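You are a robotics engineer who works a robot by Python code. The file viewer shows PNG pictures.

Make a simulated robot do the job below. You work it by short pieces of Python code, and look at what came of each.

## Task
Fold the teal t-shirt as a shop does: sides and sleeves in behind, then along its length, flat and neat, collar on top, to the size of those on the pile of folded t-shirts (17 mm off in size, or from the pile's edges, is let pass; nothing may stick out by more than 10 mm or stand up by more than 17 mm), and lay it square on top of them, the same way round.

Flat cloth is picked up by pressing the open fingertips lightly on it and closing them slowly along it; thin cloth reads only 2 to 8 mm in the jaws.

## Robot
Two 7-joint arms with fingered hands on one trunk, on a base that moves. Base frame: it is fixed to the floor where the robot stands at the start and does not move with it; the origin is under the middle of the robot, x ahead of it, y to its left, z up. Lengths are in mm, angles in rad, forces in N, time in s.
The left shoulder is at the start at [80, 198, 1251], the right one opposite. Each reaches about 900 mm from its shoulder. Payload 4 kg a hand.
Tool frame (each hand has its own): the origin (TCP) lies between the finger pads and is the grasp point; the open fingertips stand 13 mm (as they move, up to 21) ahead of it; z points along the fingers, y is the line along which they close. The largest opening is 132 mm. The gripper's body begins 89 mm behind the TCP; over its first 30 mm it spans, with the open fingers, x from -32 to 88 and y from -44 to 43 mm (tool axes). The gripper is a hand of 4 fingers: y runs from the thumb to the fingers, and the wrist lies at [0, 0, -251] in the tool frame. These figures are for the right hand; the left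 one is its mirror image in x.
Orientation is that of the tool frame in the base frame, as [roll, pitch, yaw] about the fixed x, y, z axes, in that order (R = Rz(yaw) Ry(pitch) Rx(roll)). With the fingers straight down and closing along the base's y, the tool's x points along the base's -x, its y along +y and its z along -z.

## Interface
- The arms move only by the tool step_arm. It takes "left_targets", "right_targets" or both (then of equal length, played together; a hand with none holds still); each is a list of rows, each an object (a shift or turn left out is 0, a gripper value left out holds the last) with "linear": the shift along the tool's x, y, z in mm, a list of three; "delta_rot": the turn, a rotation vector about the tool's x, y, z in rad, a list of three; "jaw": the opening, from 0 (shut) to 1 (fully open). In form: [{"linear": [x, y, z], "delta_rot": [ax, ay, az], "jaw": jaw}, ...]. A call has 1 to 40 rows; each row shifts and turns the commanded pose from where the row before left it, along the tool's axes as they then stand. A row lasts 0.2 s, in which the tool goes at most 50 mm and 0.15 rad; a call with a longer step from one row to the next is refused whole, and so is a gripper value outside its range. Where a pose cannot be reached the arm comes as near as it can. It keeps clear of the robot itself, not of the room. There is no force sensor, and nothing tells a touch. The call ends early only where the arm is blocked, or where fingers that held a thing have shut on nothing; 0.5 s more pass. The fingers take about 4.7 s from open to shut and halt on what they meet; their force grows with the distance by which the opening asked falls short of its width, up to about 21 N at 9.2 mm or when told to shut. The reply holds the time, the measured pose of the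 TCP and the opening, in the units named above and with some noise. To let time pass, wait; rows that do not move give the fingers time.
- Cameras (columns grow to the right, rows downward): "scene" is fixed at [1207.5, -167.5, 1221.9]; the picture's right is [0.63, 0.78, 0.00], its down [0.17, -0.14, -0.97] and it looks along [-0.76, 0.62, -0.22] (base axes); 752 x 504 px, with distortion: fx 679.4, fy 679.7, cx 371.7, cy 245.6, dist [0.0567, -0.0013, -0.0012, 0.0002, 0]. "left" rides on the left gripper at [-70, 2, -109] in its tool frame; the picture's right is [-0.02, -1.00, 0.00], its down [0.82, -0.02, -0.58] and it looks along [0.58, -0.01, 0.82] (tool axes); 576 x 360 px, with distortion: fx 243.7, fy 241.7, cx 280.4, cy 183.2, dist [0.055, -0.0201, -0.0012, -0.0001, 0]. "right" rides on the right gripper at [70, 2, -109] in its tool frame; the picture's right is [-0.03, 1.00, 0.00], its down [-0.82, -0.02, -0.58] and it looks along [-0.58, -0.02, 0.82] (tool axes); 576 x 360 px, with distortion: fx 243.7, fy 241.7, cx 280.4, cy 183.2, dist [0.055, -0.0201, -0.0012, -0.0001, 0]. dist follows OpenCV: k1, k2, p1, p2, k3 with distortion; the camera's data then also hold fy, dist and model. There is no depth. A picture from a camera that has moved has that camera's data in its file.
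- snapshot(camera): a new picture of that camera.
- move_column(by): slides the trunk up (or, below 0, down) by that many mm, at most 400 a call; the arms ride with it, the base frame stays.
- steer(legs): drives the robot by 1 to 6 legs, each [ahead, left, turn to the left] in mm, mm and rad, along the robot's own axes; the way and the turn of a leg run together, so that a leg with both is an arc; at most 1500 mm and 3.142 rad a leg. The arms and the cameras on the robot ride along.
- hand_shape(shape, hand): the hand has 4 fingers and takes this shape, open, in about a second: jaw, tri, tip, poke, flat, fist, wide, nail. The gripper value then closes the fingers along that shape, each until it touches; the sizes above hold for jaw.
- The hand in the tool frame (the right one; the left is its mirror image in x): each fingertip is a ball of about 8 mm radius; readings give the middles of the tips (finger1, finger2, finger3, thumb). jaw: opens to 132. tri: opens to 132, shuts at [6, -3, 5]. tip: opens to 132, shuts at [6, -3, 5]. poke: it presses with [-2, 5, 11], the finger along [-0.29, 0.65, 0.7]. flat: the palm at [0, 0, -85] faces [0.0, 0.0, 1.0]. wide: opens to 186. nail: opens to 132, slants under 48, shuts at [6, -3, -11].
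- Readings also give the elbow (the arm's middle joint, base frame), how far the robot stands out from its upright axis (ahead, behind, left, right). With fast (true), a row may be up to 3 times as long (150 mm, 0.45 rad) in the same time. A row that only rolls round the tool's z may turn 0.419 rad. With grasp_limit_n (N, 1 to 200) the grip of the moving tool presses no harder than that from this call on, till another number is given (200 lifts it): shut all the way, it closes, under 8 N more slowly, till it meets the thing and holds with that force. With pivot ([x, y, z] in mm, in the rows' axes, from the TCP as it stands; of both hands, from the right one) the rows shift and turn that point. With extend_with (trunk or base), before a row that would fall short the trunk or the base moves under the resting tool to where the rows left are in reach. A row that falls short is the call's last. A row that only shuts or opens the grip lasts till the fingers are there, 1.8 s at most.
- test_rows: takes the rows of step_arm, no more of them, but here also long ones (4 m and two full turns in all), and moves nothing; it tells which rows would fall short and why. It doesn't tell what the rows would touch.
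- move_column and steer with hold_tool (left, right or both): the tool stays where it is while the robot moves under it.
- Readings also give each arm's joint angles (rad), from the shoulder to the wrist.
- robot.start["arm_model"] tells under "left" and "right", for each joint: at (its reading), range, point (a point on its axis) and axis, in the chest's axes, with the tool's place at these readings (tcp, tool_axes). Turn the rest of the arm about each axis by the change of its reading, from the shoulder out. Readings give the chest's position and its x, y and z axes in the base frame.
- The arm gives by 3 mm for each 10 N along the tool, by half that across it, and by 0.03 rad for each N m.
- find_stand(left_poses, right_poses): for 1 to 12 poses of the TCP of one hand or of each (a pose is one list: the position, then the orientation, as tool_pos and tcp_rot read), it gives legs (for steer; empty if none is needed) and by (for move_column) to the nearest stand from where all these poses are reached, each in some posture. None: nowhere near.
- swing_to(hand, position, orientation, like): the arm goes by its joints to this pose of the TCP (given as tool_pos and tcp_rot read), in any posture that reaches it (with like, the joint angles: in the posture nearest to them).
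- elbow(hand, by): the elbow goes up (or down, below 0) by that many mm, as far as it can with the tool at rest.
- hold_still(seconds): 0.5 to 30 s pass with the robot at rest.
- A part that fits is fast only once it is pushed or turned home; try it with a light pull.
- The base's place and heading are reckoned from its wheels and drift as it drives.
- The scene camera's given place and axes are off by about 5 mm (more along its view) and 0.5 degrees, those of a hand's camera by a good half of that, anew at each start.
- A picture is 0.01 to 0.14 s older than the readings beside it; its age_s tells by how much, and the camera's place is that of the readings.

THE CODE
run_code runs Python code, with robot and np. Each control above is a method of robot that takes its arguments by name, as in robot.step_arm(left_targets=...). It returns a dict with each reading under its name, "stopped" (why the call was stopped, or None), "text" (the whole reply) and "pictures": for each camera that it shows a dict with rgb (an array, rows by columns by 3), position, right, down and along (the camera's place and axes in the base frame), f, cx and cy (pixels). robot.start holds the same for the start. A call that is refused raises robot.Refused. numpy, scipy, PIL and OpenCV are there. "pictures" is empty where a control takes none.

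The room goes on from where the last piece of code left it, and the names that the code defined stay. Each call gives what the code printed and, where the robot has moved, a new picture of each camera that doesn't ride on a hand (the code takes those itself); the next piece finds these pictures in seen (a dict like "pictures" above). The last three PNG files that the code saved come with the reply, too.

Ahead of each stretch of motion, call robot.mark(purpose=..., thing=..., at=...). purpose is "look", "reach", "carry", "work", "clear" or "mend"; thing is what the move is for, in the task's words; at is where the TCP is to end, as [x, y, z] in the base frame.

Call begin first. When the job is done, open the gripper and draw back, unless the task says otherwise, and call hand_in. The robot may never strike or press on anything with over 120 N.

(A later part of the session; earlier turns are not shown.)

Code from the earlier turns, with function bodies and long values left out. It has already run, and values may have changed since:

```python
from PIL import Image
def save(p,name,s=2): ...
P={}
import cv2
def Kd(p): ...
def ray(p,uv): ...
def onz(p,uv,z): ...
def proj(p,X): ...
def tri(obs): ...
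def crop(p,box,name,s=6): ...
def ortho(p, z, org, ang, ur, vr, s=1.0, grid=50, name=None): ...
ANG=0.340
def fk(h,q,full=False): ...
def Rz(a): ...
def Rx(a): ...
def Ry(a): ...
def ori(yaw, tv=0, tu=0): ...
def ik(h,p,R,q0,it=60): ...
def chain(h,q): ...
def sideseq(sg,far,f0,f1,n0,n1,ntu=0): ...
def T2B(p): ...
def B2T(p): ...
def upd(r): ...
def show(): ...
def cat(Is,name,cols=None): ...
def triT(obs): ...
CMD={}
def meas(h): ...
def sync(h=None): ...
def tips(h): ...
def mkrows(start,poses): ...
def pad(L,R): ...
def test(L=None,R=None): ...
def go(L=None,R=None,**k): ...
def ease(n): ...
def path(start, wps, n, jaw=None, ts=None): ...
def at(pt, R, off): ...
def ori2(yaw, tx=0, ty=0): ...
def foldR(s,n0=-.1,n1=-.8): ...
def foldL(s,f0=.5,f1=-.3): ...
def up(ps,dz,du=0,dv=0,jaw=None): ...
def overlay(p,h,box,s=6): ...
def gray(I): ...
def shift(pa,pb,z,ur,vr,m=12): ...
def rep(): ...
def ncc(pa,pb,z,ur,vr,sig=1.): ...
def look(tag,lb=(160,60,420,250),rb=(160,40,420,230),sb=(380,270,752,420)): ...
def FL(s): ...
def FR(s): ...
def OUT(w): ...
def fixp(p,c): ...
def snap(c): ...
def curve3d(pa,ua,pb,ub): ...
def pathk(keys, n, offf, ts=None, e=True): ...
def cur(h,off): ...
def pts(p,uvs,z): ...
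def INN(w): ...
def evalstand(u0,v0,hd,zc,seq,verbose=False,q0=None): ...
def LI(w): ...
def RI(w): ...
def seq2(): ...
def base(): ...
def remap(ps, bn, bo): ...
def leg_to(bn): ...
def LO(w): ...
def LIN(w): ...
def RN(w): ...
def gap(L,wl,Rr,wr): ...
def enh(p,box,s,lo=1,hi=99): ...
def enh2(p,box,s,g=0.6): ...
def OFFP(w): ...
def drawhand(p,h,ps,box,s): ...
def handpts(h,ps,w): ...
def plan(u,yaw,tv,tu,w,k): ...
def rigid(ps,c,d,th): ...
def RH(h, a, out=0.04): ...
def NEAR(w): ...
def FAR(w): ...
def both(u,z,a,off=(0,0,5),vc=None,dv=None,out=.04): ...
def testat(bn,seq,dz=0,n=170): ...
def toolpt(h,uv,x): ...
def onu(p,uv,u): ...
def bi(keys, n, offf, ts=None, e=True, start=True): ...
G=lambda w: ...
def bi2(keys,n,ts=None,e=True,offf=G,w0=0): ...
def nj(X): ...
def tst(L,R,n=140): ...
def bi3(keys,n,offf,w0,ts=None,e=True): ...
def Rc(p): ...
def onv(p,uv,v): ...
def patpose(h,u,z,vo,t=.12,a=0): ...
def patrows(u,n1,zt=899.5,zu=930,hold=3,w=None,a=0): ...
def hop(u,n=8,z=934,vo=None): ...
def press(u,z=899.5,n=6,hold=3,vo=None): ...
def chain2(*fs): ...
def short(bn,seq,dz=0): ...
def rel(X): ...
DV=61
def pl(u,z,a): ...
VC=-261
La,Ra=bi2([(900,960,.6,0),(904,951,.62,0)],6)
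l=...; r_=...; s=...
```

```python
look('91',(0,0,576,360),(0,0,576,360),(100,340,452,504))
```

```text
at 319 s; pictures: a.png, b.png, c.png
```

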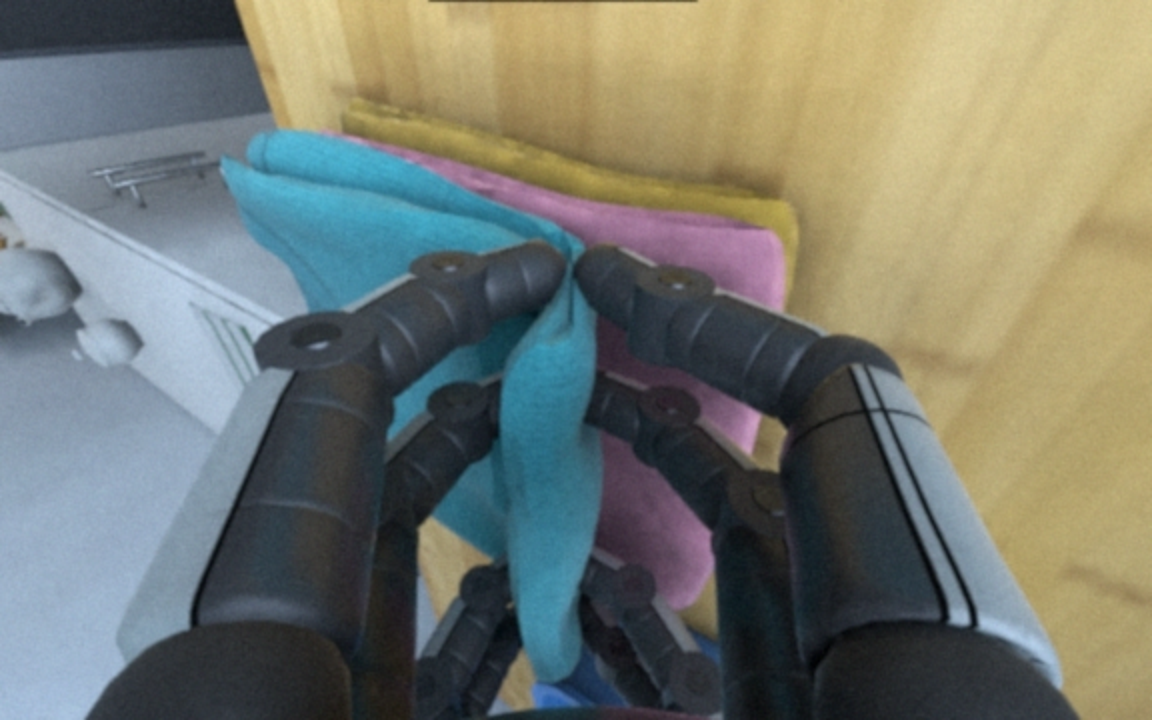

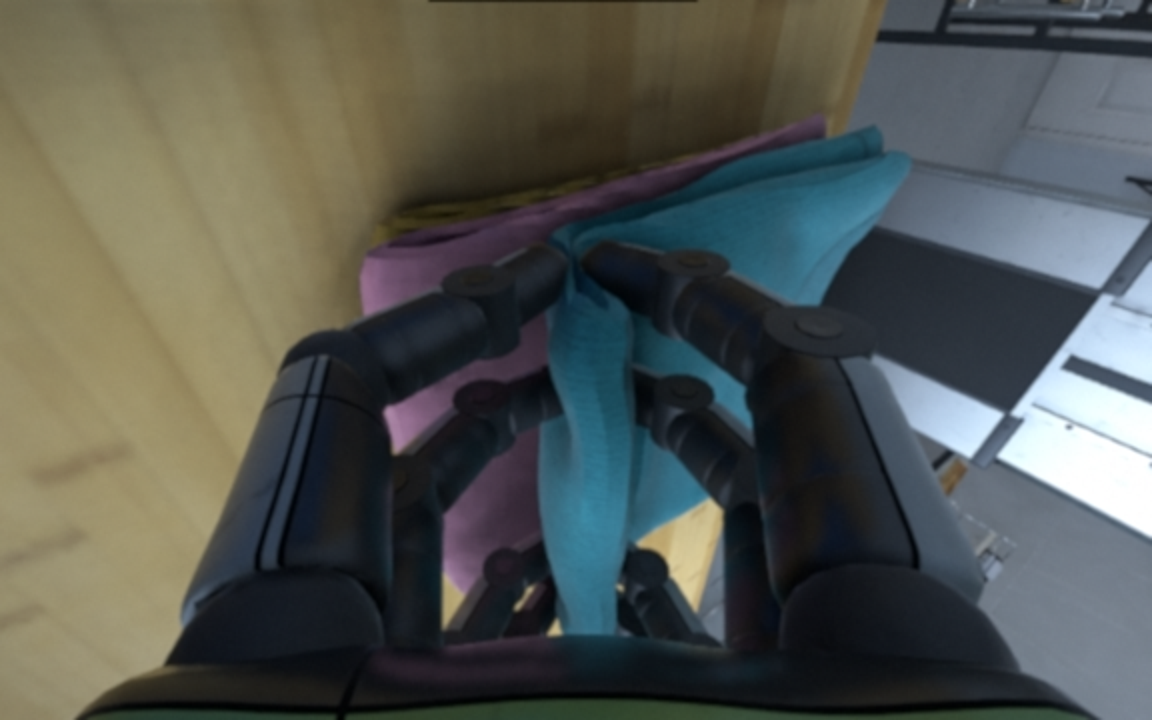

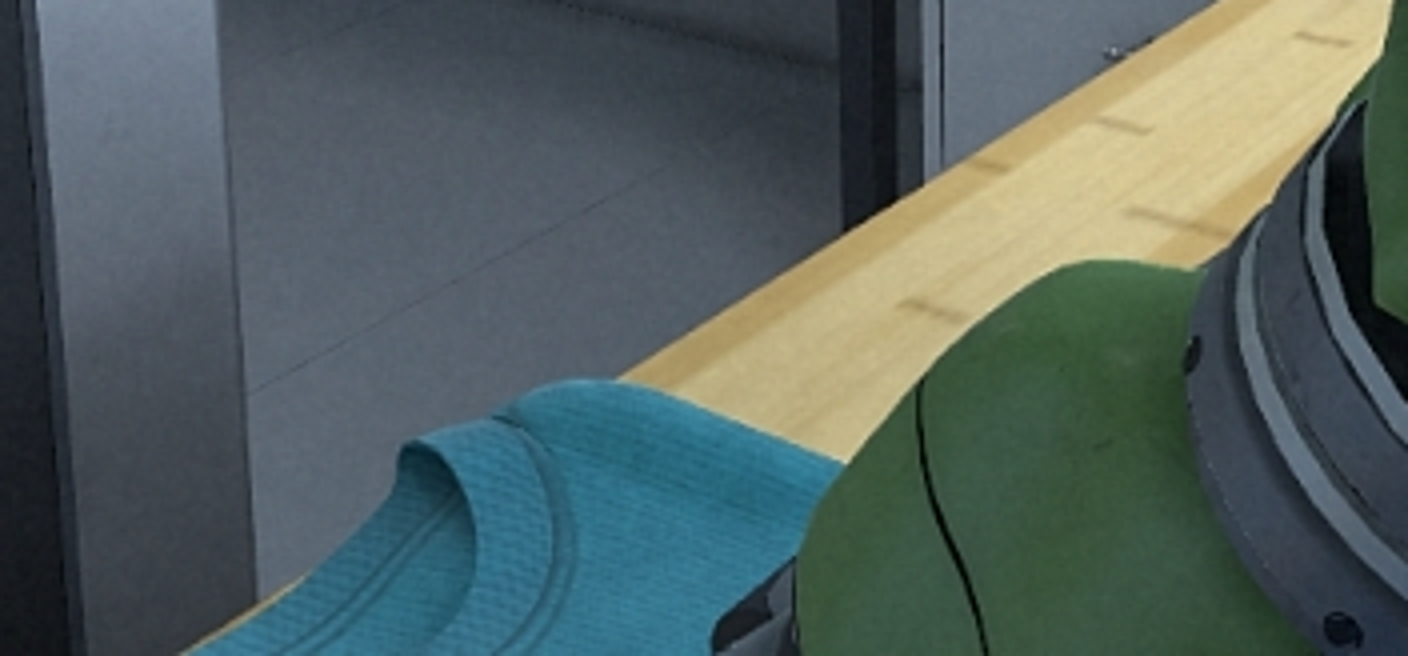

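```python
print(triT([(P['l91'],(111,79)),(P['s91'],(246,435))]))
print(triT([(P['l91'],(111,79)),(P['s91'],(252,435))]))
crop(P['l91'],(90,30,300,170),'a.png',6);crop(P['r91'],(280,40,480,170),'b.png',6)
```

```text
(array([ 731.8, -181.8,  948.4]), [0.1, 0.1])
(array([ 737.2, -180.7,  950. ]), [0.6, 0.6])
at 319 s; pictures: a.png, b.png
```

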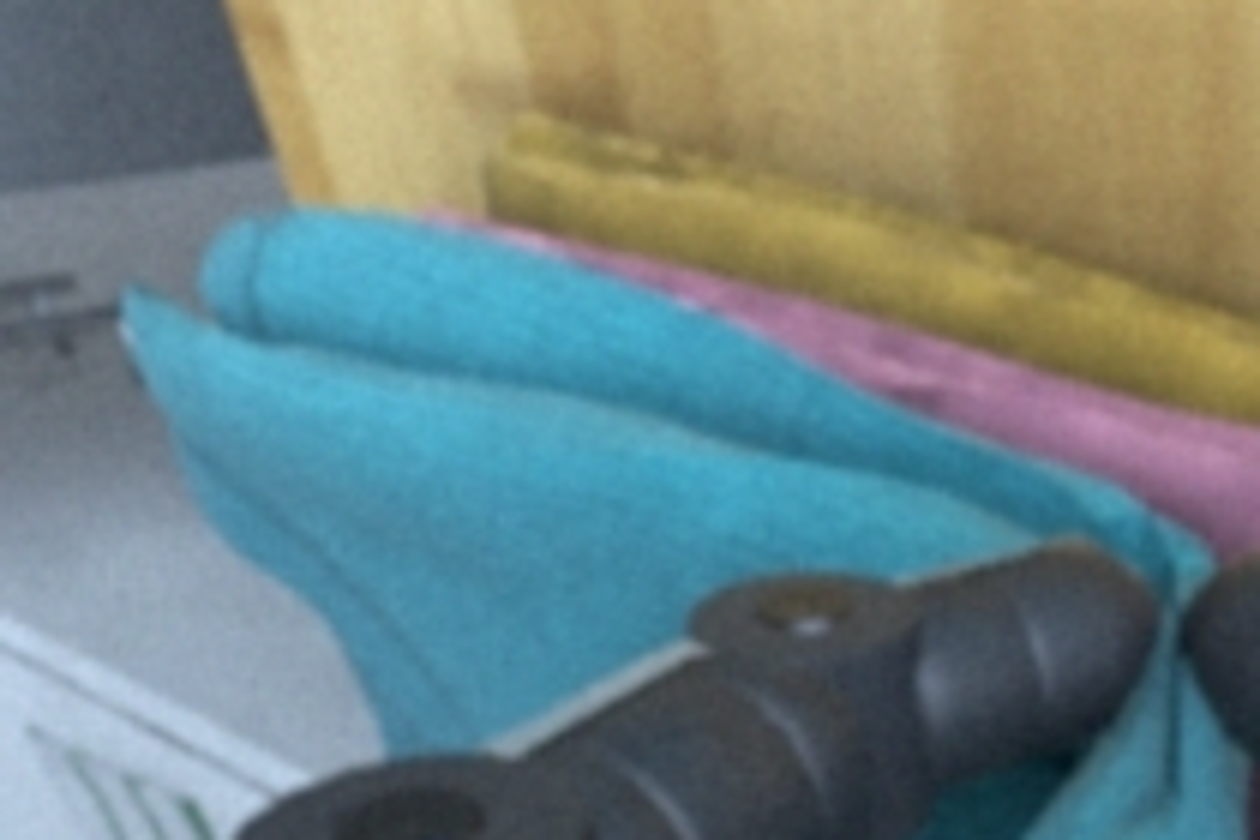

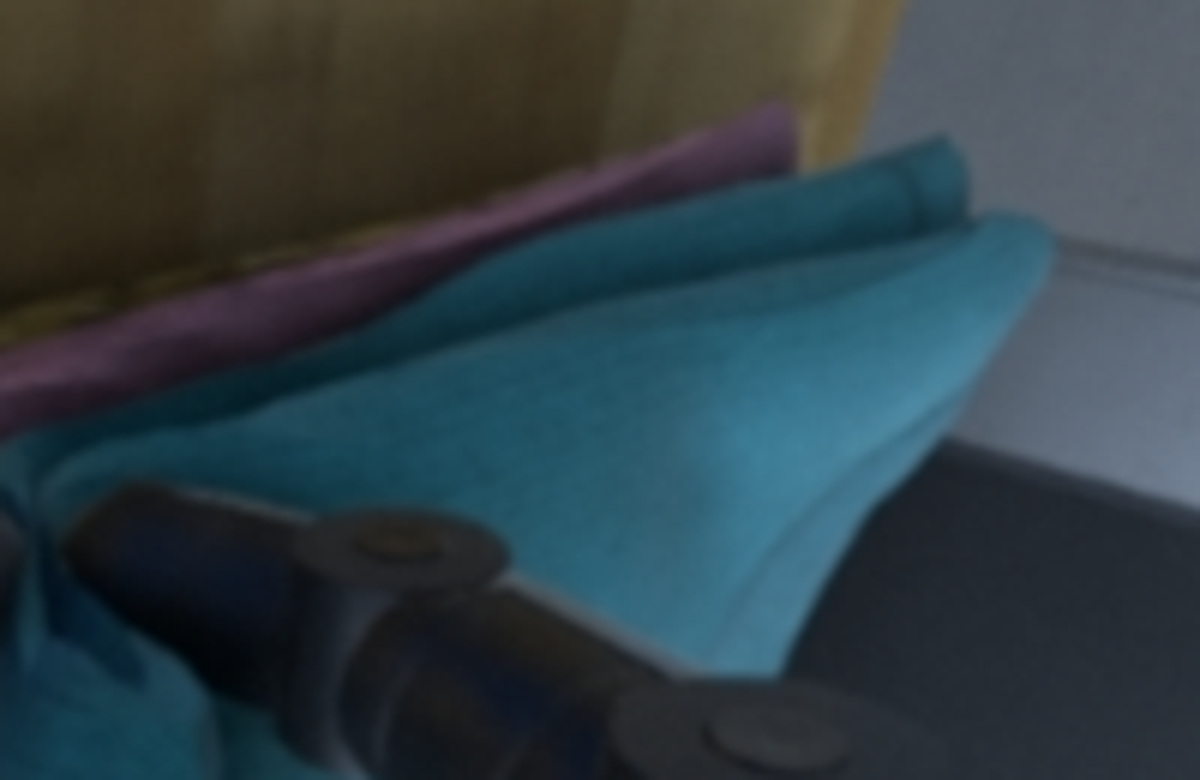

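```python
print(pts(P['s91'],[(200,453)],950),pts(P['s91'],[(200,453)],958))
f1=lambda:tuple(nj(x) for x in bi2([(912,951,.61,0)],4))
L,R=f1();tst(L,R)
def f2():
    p=cur('left',FAR(0));return bi3([(p[0],p[2]-1,.61,32)],7,FAR,0,e=False)
def f3():
    p=cur('left',FAR(32));return bi3([(p[0]+25,p[2]+1,.54,37),(p[0]+48,p[2]+6,.45,40)],9,FAR,32)
L,R=chain2(f1,f2,f3);tst(L,R);print(L[-1][0],R[-1][0])
```

```text
[[ 722.5 -223.1]] [[ 733.1 -233. ]]
every row is in reach
every row is in reach
[ 942.4 -199.3  966.5] [ 942.4 -322.7  966.5]
at 319 s; pictures: scene
```

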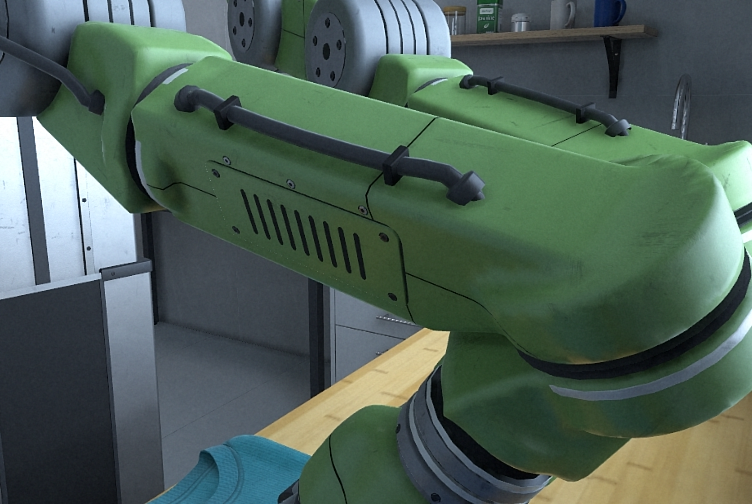

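```python
robot.mark(purpose='carry',thing='folded teal t-shirt, square onto the pile',at=list(T2B(np.array([912,VC+DV,951.]))))
L,R=f1();go(L,R)
look('92',(90,30,420,250),(160,40,480,250),(100,340,452,504))
```

```text
left [ 914.  -200.   953.1] err [ 0.3 -0.1 -0.4] rot err [-0. -0. -1.] w 9.6
right [ 913.8 -321.4  953.7] err [0.1 0.7 0.2] rot err [ 2.  3. -1.] w 11.1
at 320 s; pictures: scene, a.png, b.png, c.png
```

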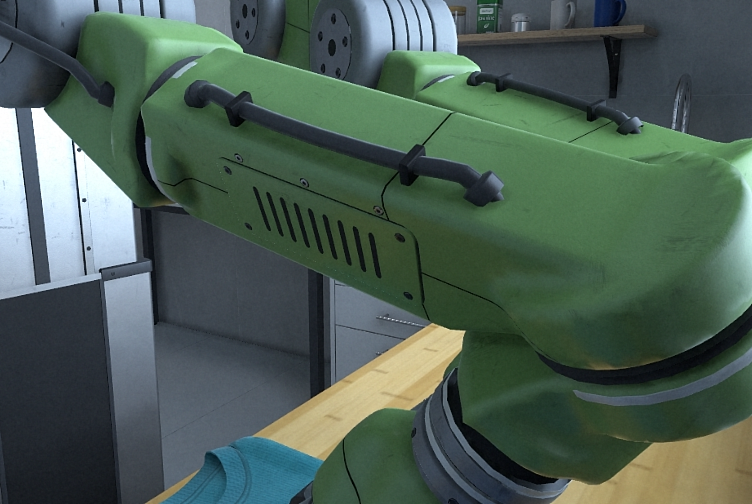

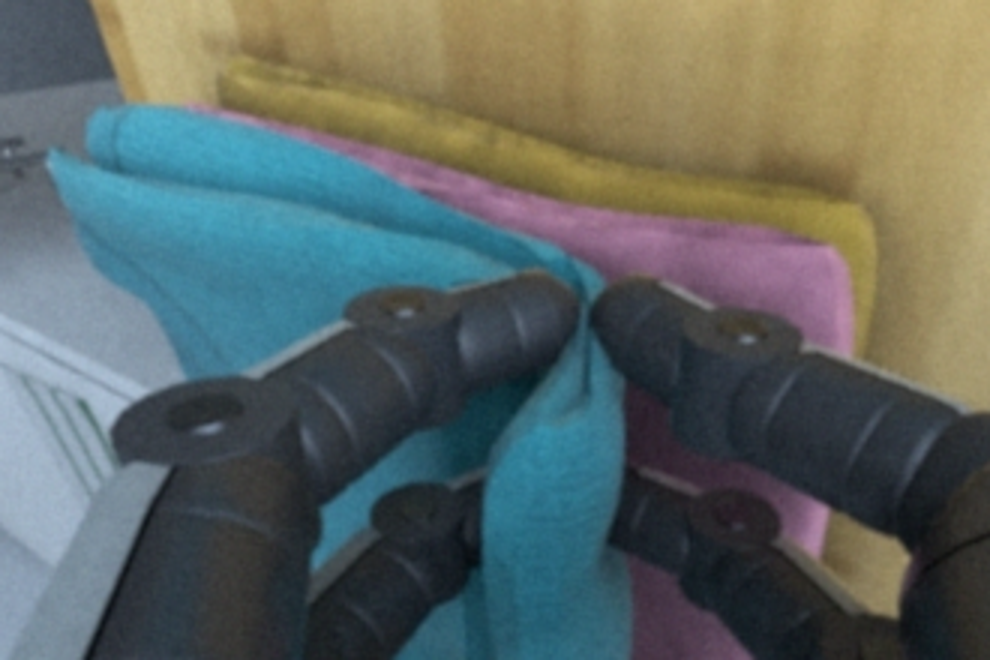

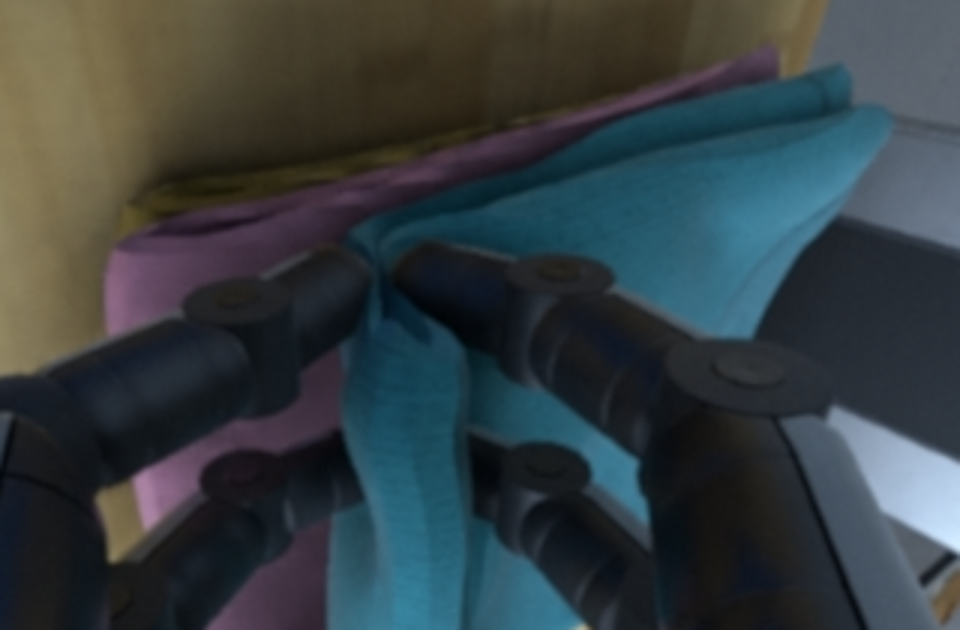

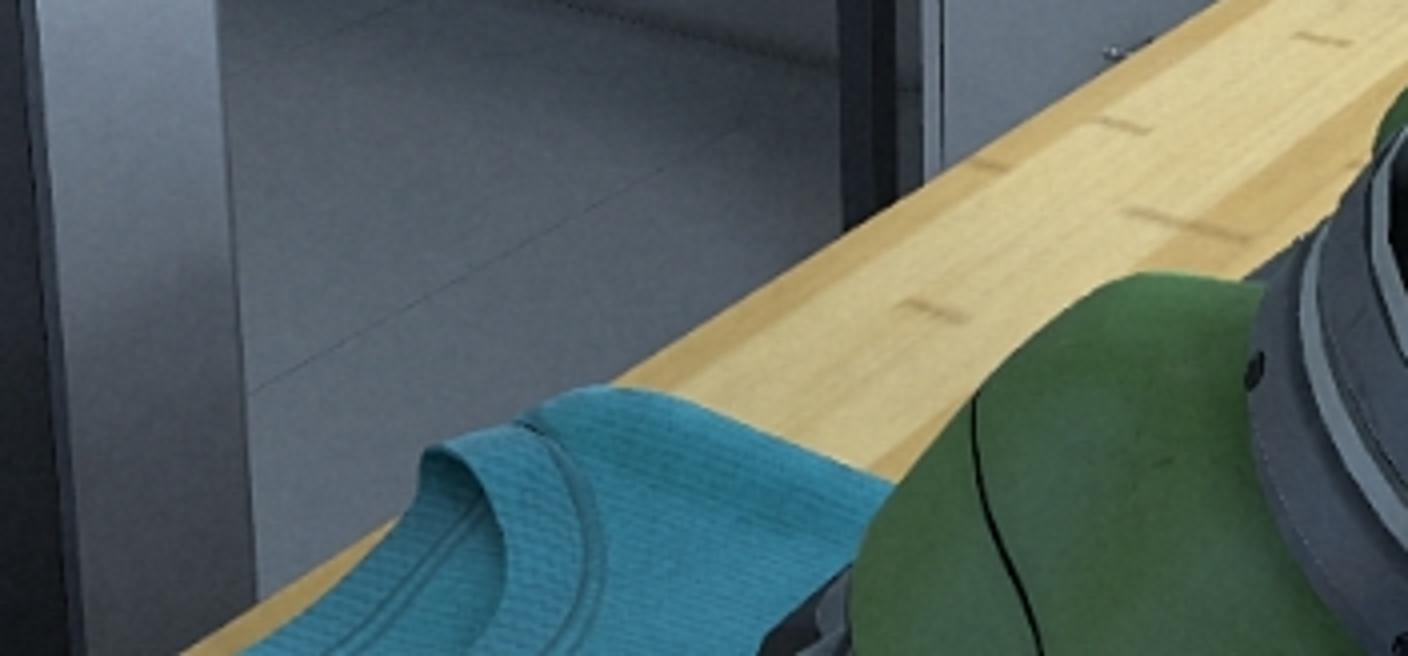

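```python
print(pts(P['s92'],[(206,453.5)],945))
L,R=chain2(f2,f3)
if tst(L,R):
    robot.mark(purpose='clear',thing='folded teal t-shirt',at=list(T2B(L[-1][0])))
    go(L,R)
    look('93',(0,0,576,360),(0,0,576,360),(100,340,452,504))
```

```text
[[ 720.5 -215.1]]
every row is in reach
left [ 942.5 -199.4  966.2] err [ 0.1 -0.1 -0.3] rot err [ 2.  4. -1.] w 38.1
right [ 942.3 -321.9  966.5] err [-0.1  0.8  0. ] rot err [ 0.  1. -3.] w 39.2
at 324 s; pictures: scene, a.png, b.png, c.png
```

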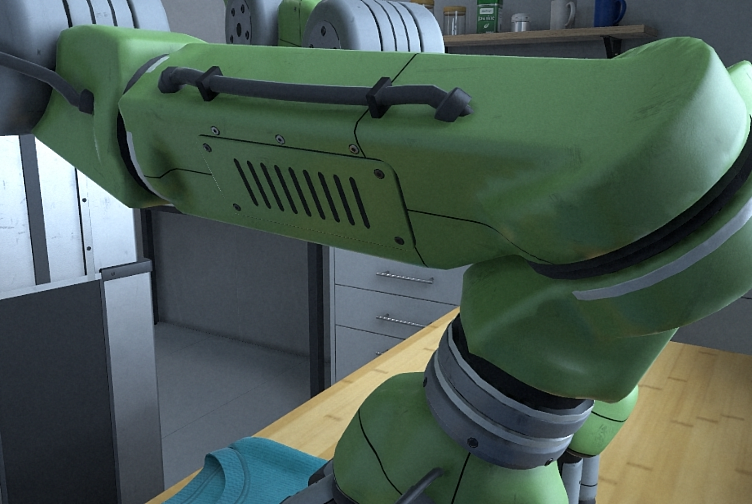

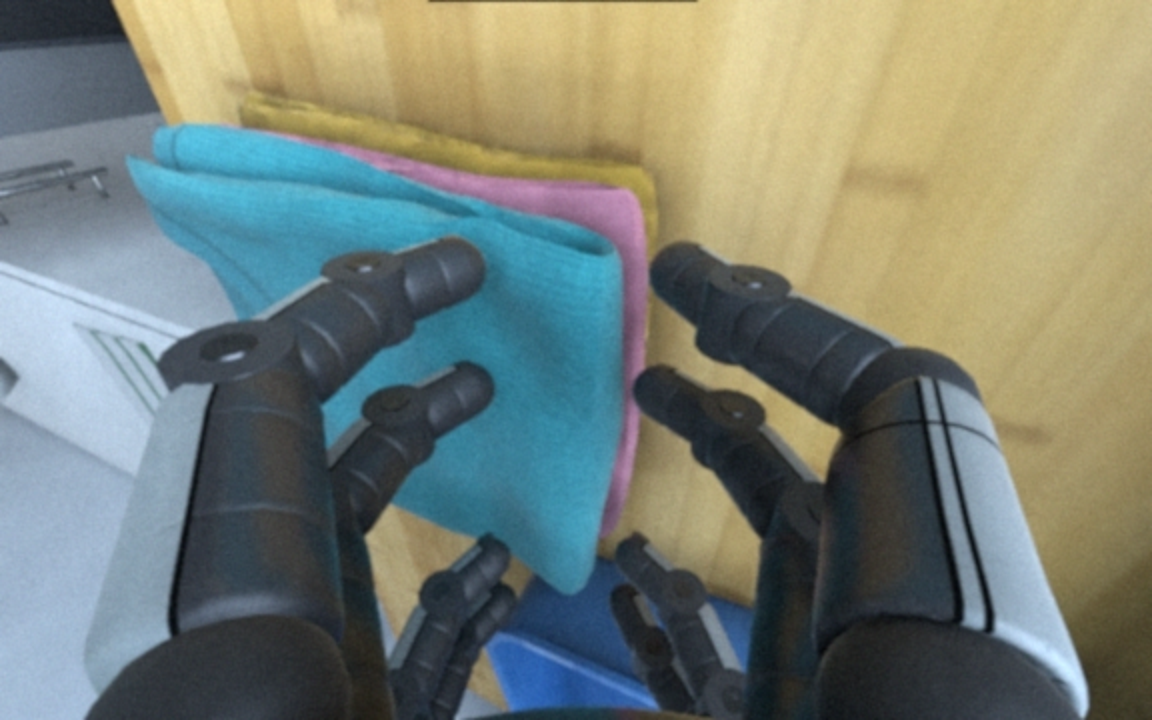

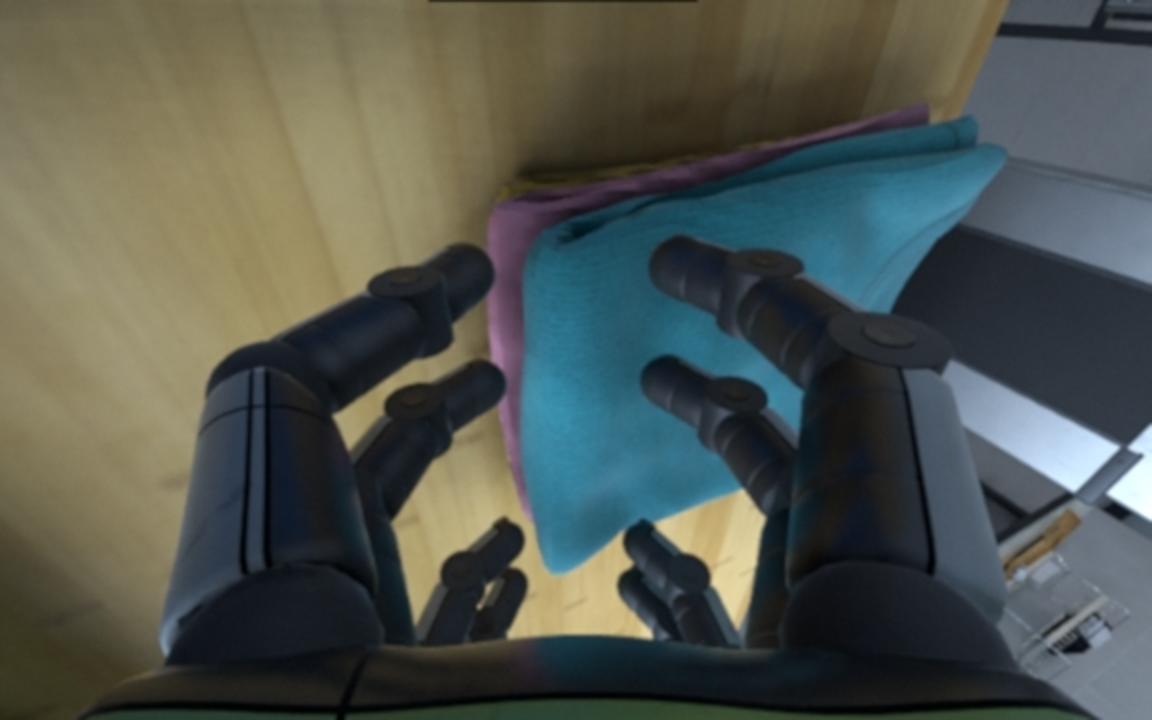

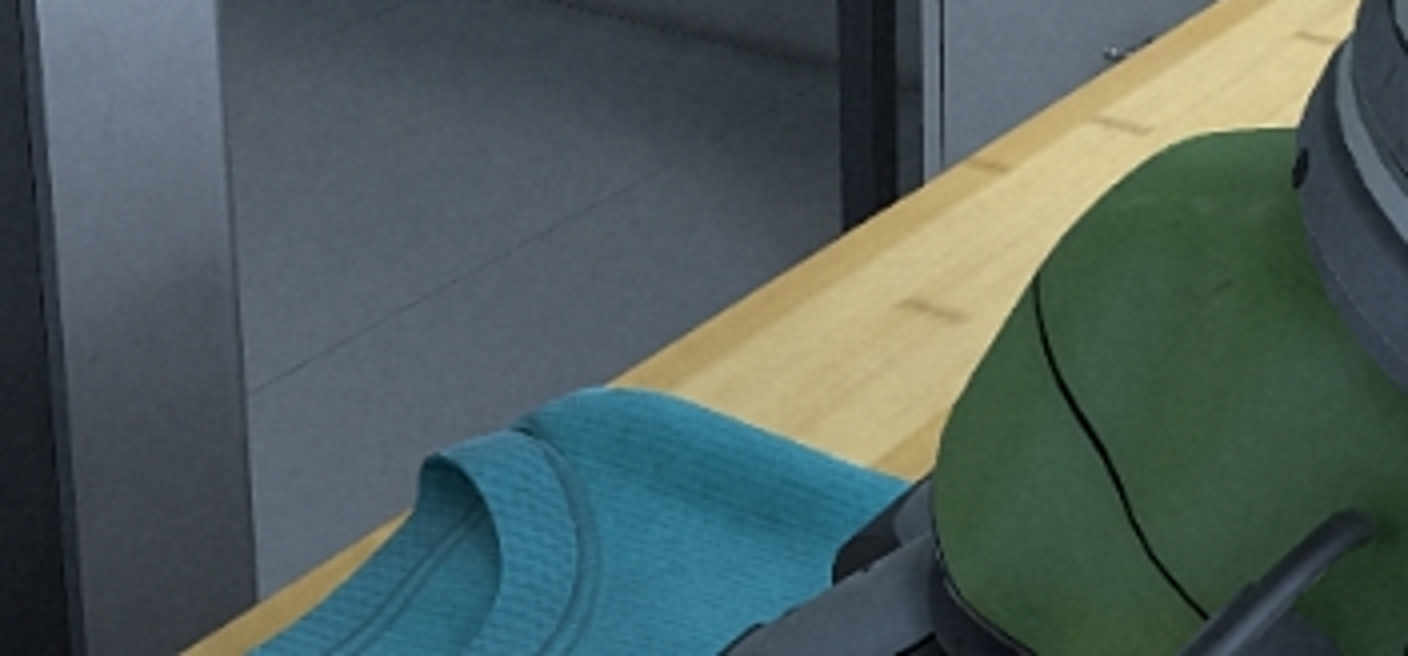

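```python
l,r=P['l93'],P['r93']
print('cams',B2T(l['position']),B2T(r['position']))
print('far-left',triT([(l,(306,126)),(r,(277,285))]))
print('far-right',triT([(l,(286,295)),(r,(270,119))]))
print('pink far-left',triT([(l,(317,98)),(r,(264,262))]))
crop(l,(40,30,360,200),'a.png',4);crop(r,(220,30,520,200),'b.png',4)
I1=ortho(l,950,(0,0),ANG,(690,980),(-400,-120),2.5,20);I2=ortho(r,950,(0,0),ANG,(690,980),(-400,-120),2.5,20)
cat([I1,I2],'c.png')
```

```text
cams [ 987.5 -125.6 1063.4] [ 990.5 -394.9 1061.5]
far-left (array([ 943.9, -180.5,  947.2]), [2.4, 2.4])
far-right (array([ 943.3, -346.2,  953.9]), [1.4, 1.4])
pink far-left (array([ 941.4, -175. ,  916.2]), [0.3, 0.3])
at 324 s; pictures: a.png, b.png, c.png
```

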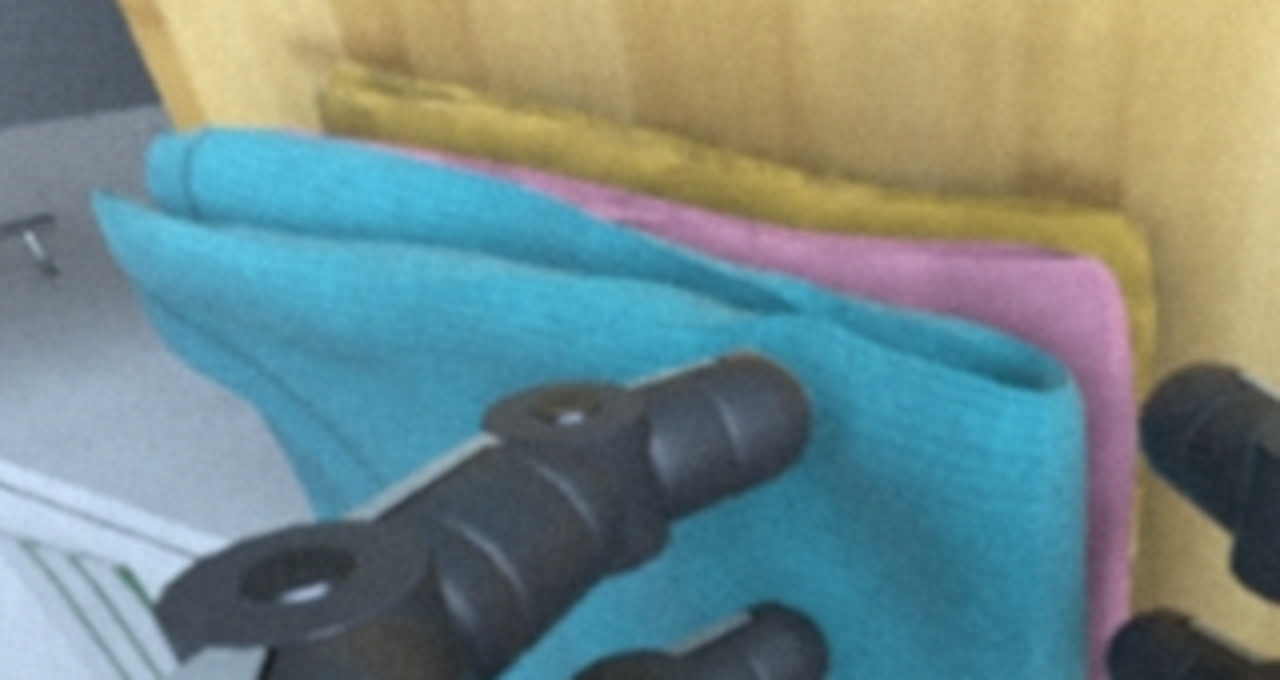

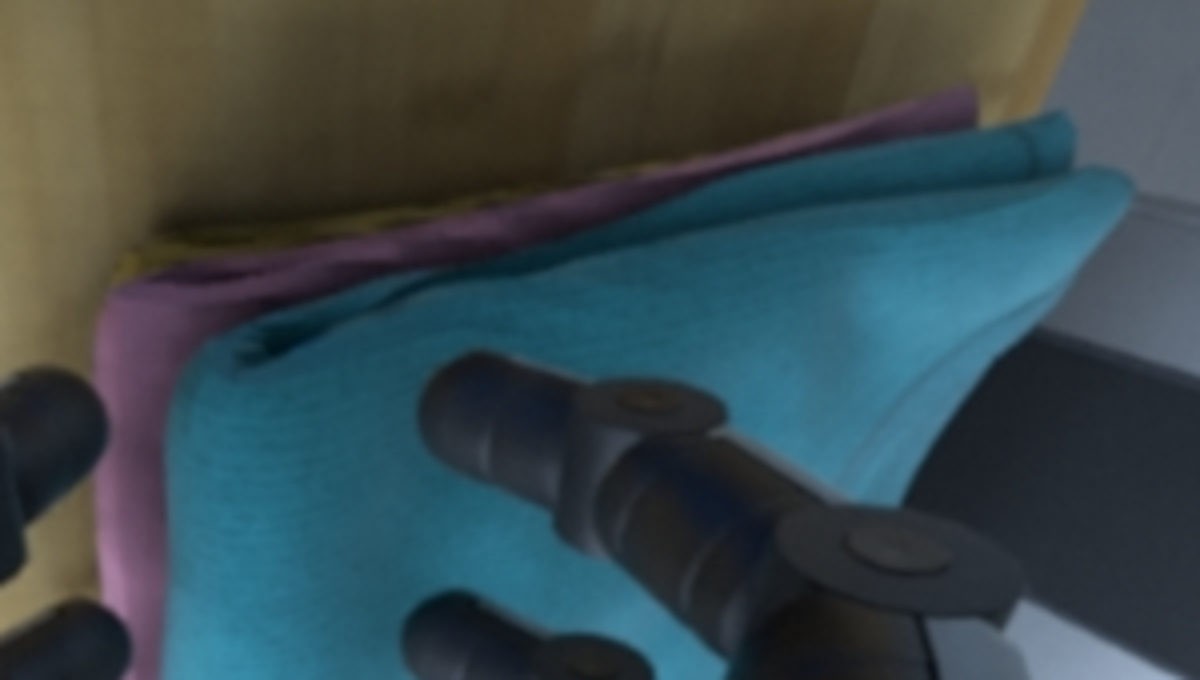

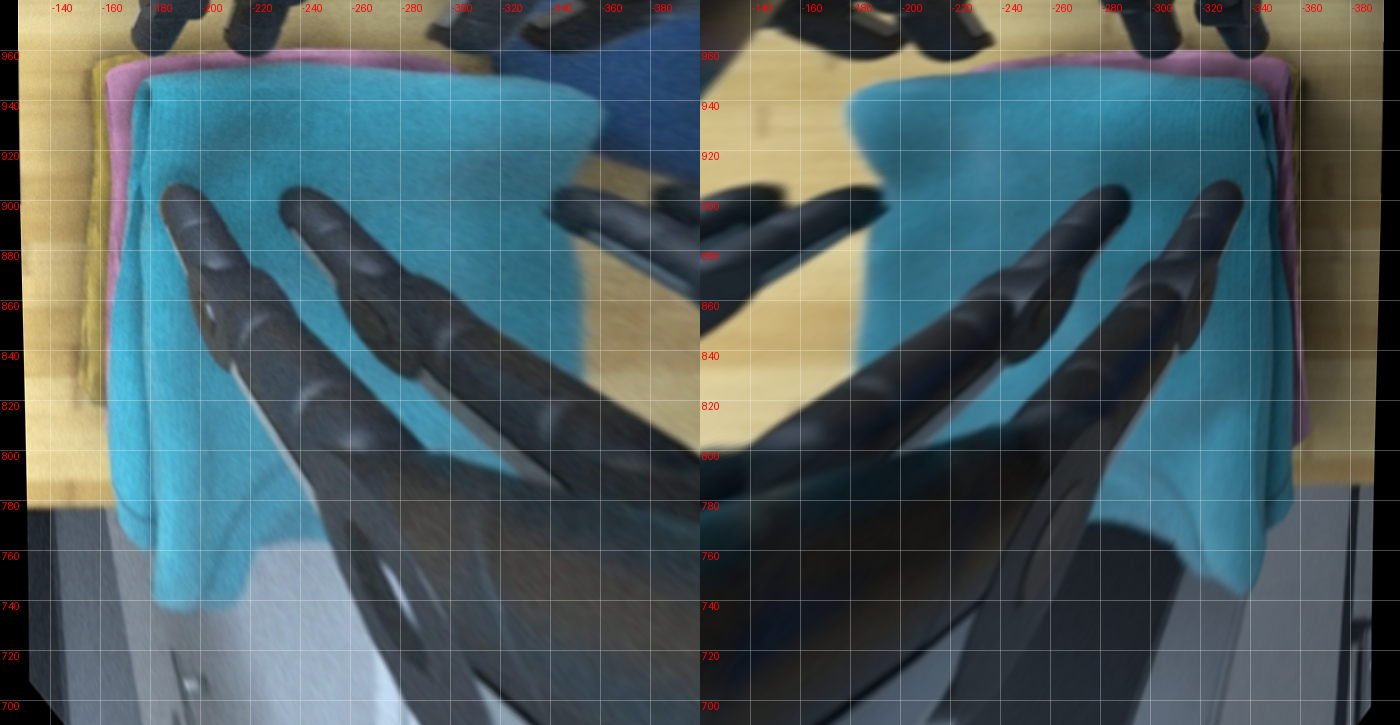

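```python
def avg(cam,n=16):
    ps=[snap(cam) for _ in range(n)];q=dict(ps[0])
    q['f32']=np.mean([p['rgb'].astype(np.float32) for p in ps],0);q['rgb']=q['f32'].round().astype(np.uint8)
    for k in('position','right','down','along'):q[k]=np.mean([np.array(p[k],float) for p in ps],0)
    return q
P['lA']=avg('left');P['rA']=avg('right')
def orthof(p,z,ur,vr,s):
    us=np.arange(ur[1],ur[0],-1/s);vs=np.arange(vr[1],vr[0],-1/s);uu,vv=np.meshgrid(us,vs,indexing='ij')
    c,sn=np.cos(ANG),np.sin(ANG)
    X=np.stack([uu*c-vv*sn,uu*sn+vv*c,np.zeros_like(uu)+z],-1).reshape(-1,3)
    uv=proj(p,X).reshape(uu.shape+(2,)).astype(np.float32)
    return cv2.remap(p['f32'],uv[...,0],uv[...,1],cv2.INTER_CUBIC)
def hp(im,s,a=.7,b=3.):
    g=np.log(im[...,1]*.5+im[...,2]*.5+1);return cv2.GaussianBlur(g,(0,0),a*s)-cv2.GaussianBlur(g,(0,0),b*s)
ims=[]
for k in('lA','rA'):
    im=orthof(P[k],950,(800,970),(-370,-150),3);ims.append(Image.fromarray((128+hp(im,3,.4,3)*3000).clip(0,255).astype(np.uint8)).convert('RGB'))
cat(ims,'a.png')
crop(P['lA'],(40,30,360,320),'b.png',4);crop(P['rA'],(220,30,520,320),'c.png',4)
```

```text
at 324 s; pictures: a.png, b.png, c.png
```

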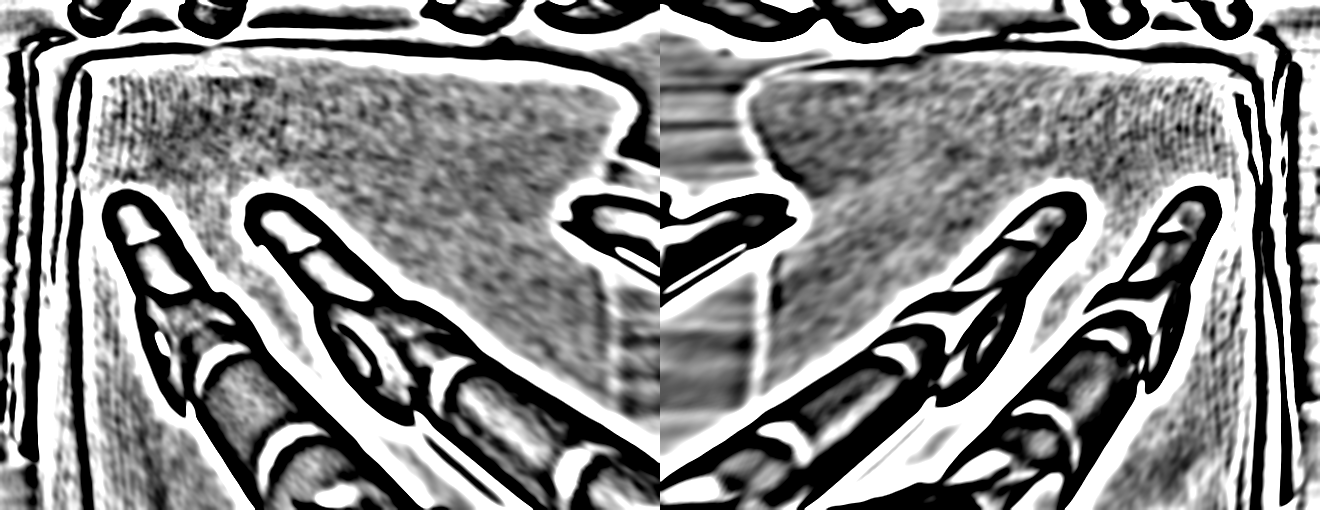

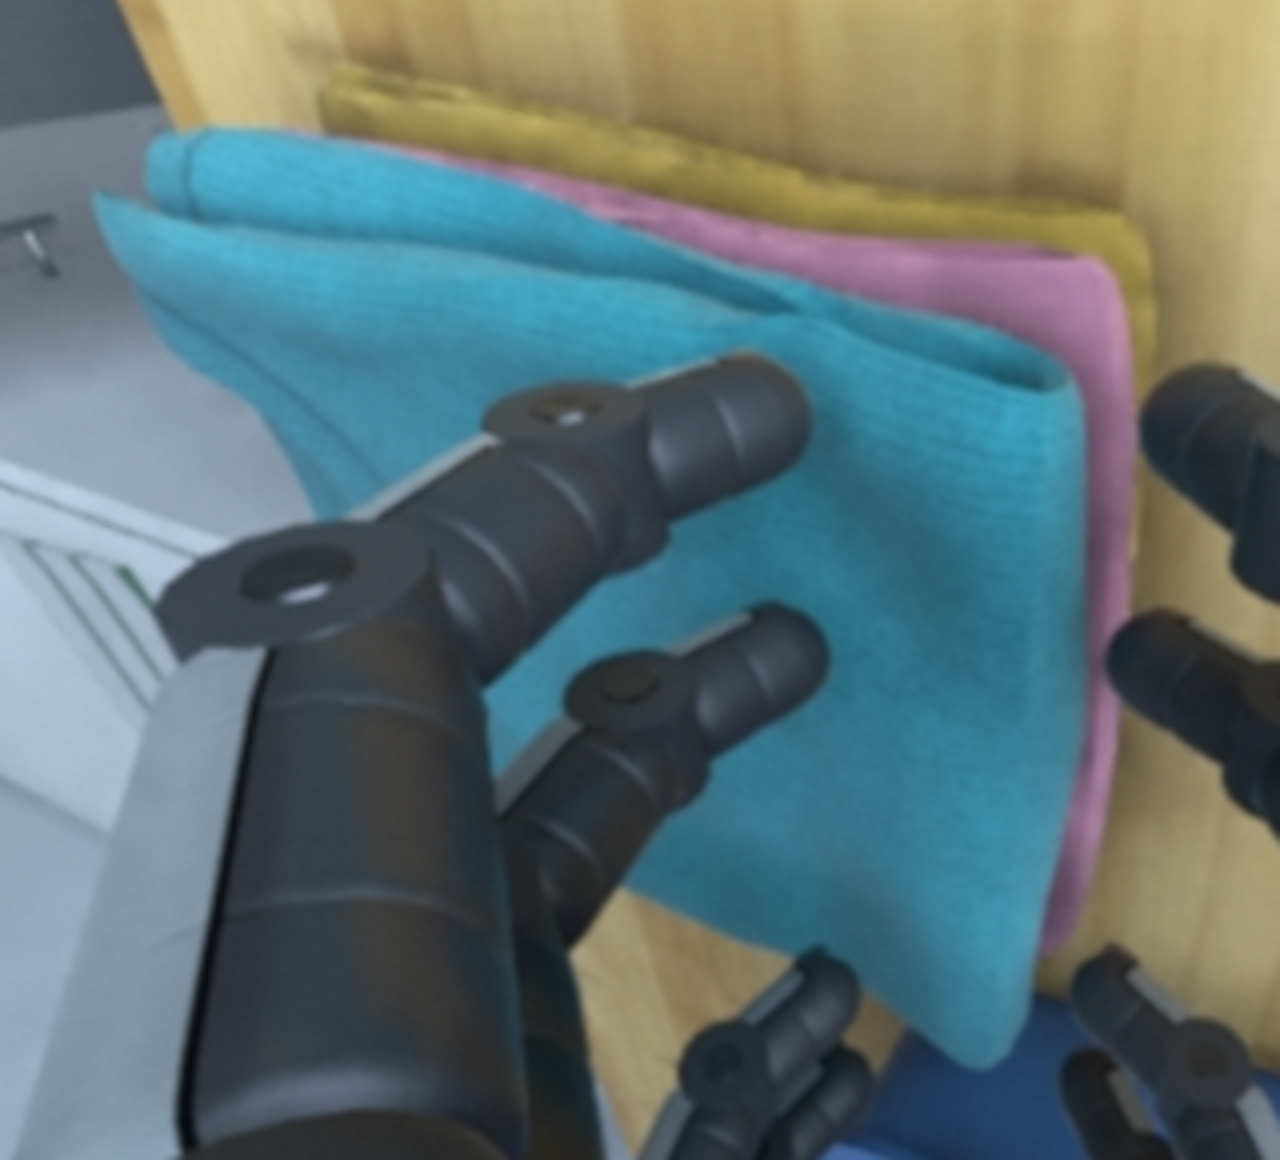

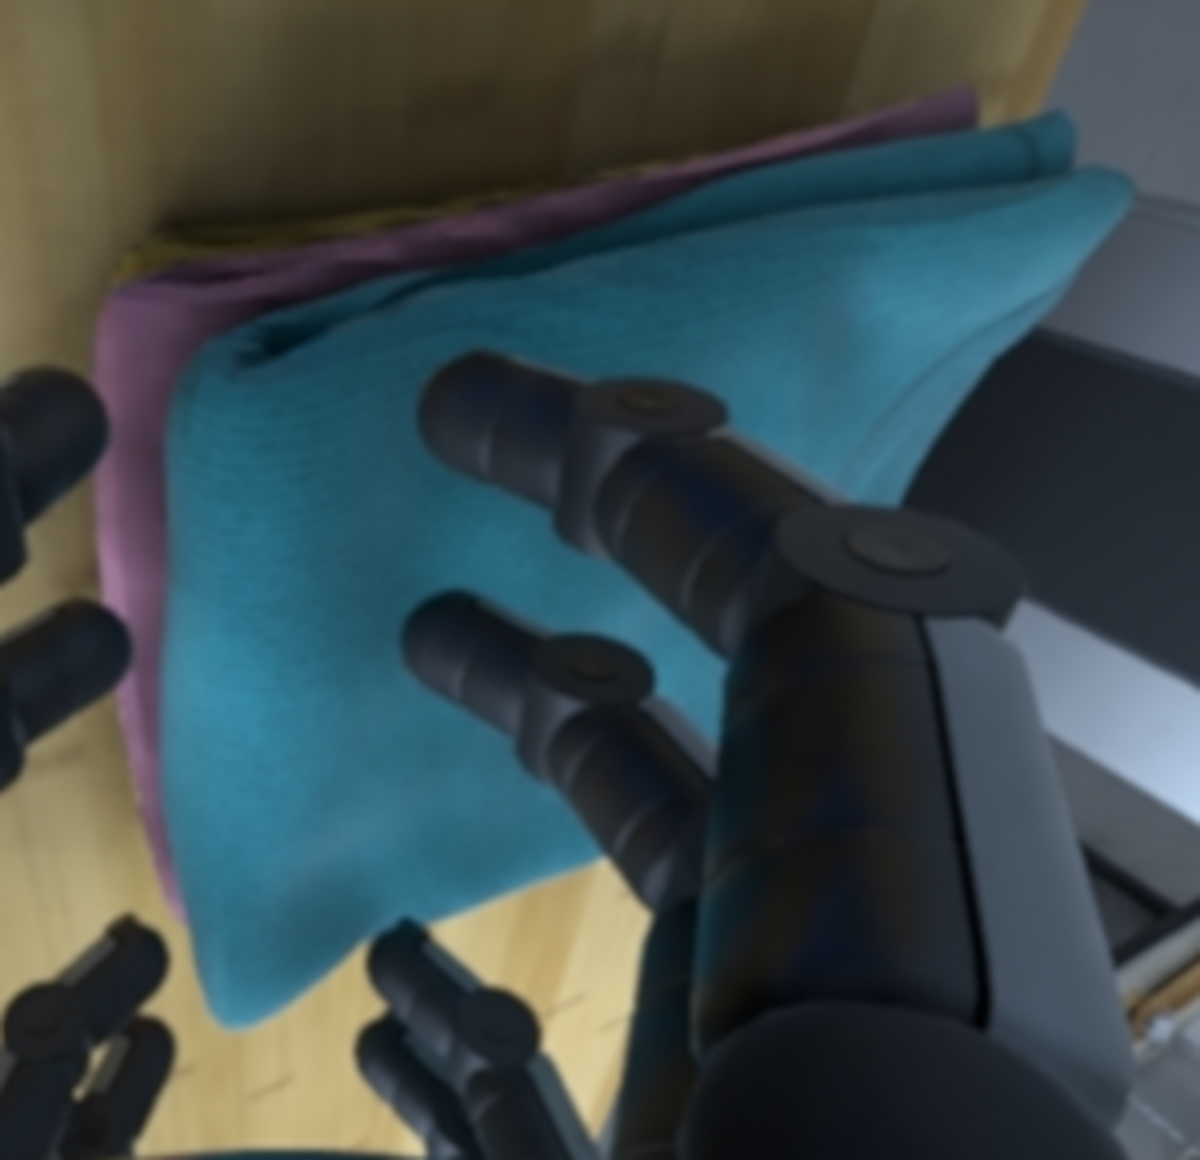

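```python
def bi4(keys,n,ts=None,w=40):
    # keys: (u,z,lean,dv) for the far tips; jaws stay
    out={}
    for h,s in(('left',1),('right',-1)):
        K=[(cur(h,FAR(w)),CMD[h][1],w)]+[((k[0],VC+s*k[3],k[1]),RH(h,k[2]),w) for k in keys]
        out[h]=nj(pathk(K,n,lambda w:FAR(w),ts))
    return out['left'],out['right']
print(cur('left',FAR(40)),cur('right',FAR(40)))
g1=lambda:bi4([(961,972,.42,59),(934,978,.4,56)],6)
g2=lambda:bi4([(934,947,.4,56)],6)
L,R=chain2(g1,g2);tst(L,R);print([gap(a[:2],40,b[:2],40) for a,b in zip(L,R)])
```

```text
[ 965.4 -200.   949.8] [ 965.4 -322.   949.8]
every row is in reach
[np.float64(26.0), np.float64(24.7), np.float64(22.8), np.float64(20.6), np.float64(18.4), np.float64(16.8), np.float64(16.8), np.float64(16.8), np.float64(16.8), np.float64(16.8), np.float64(16.8), np.float64(16.8)]
at 324 s; pictures: scene
```

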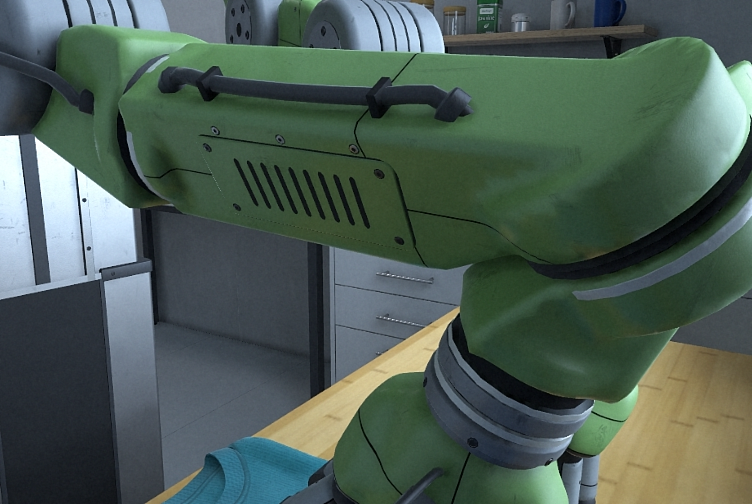

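```python
g1=lambda:bi4([(962,972,.42,59),(936,978,.4,56)],6)
L,R=g1()
robot.mark(purpose='work',thing='pat the fold of the teal t-shirt flat',at=list(T2B(bi4([(936,947,.4,56)],1)[0][-1][0])))
go(L,R)
P['lB']=avg('left',10);P['rB']=avg('right',10)
crop(P['lB'],(80,30,400,320),'b.png',4);crop(P['rB'],(180,30,500,320),'c.png',4)
I1=ortho(P['lB'],950,(0,0),ANG,(690,980),(-400,-120),2.5,20);I2=ortho(P['rB'],950,(0,0),ANG,(690,980),(-400,-120),2.5,20)
cat([I1,I2],'a.png');print(B2T(P['lB']['position']),B2T(P['rB']['position']))
```

```text
left [ 911.7 -204.4  994. ] err [-0.4  0.   0.5] rot err [-2.  4. -1.] w 38.1
right [ 912.1 -316.5  993.4] err [-0.1  1.1 -0.1] rot err [-2.  5. -3.] w 39.2
[ 951.9 -130.1 1093.1] [ 955.6 -389.5 1090.7]
at 326 s; pictures: scene, b.png, c.png, a.png
```

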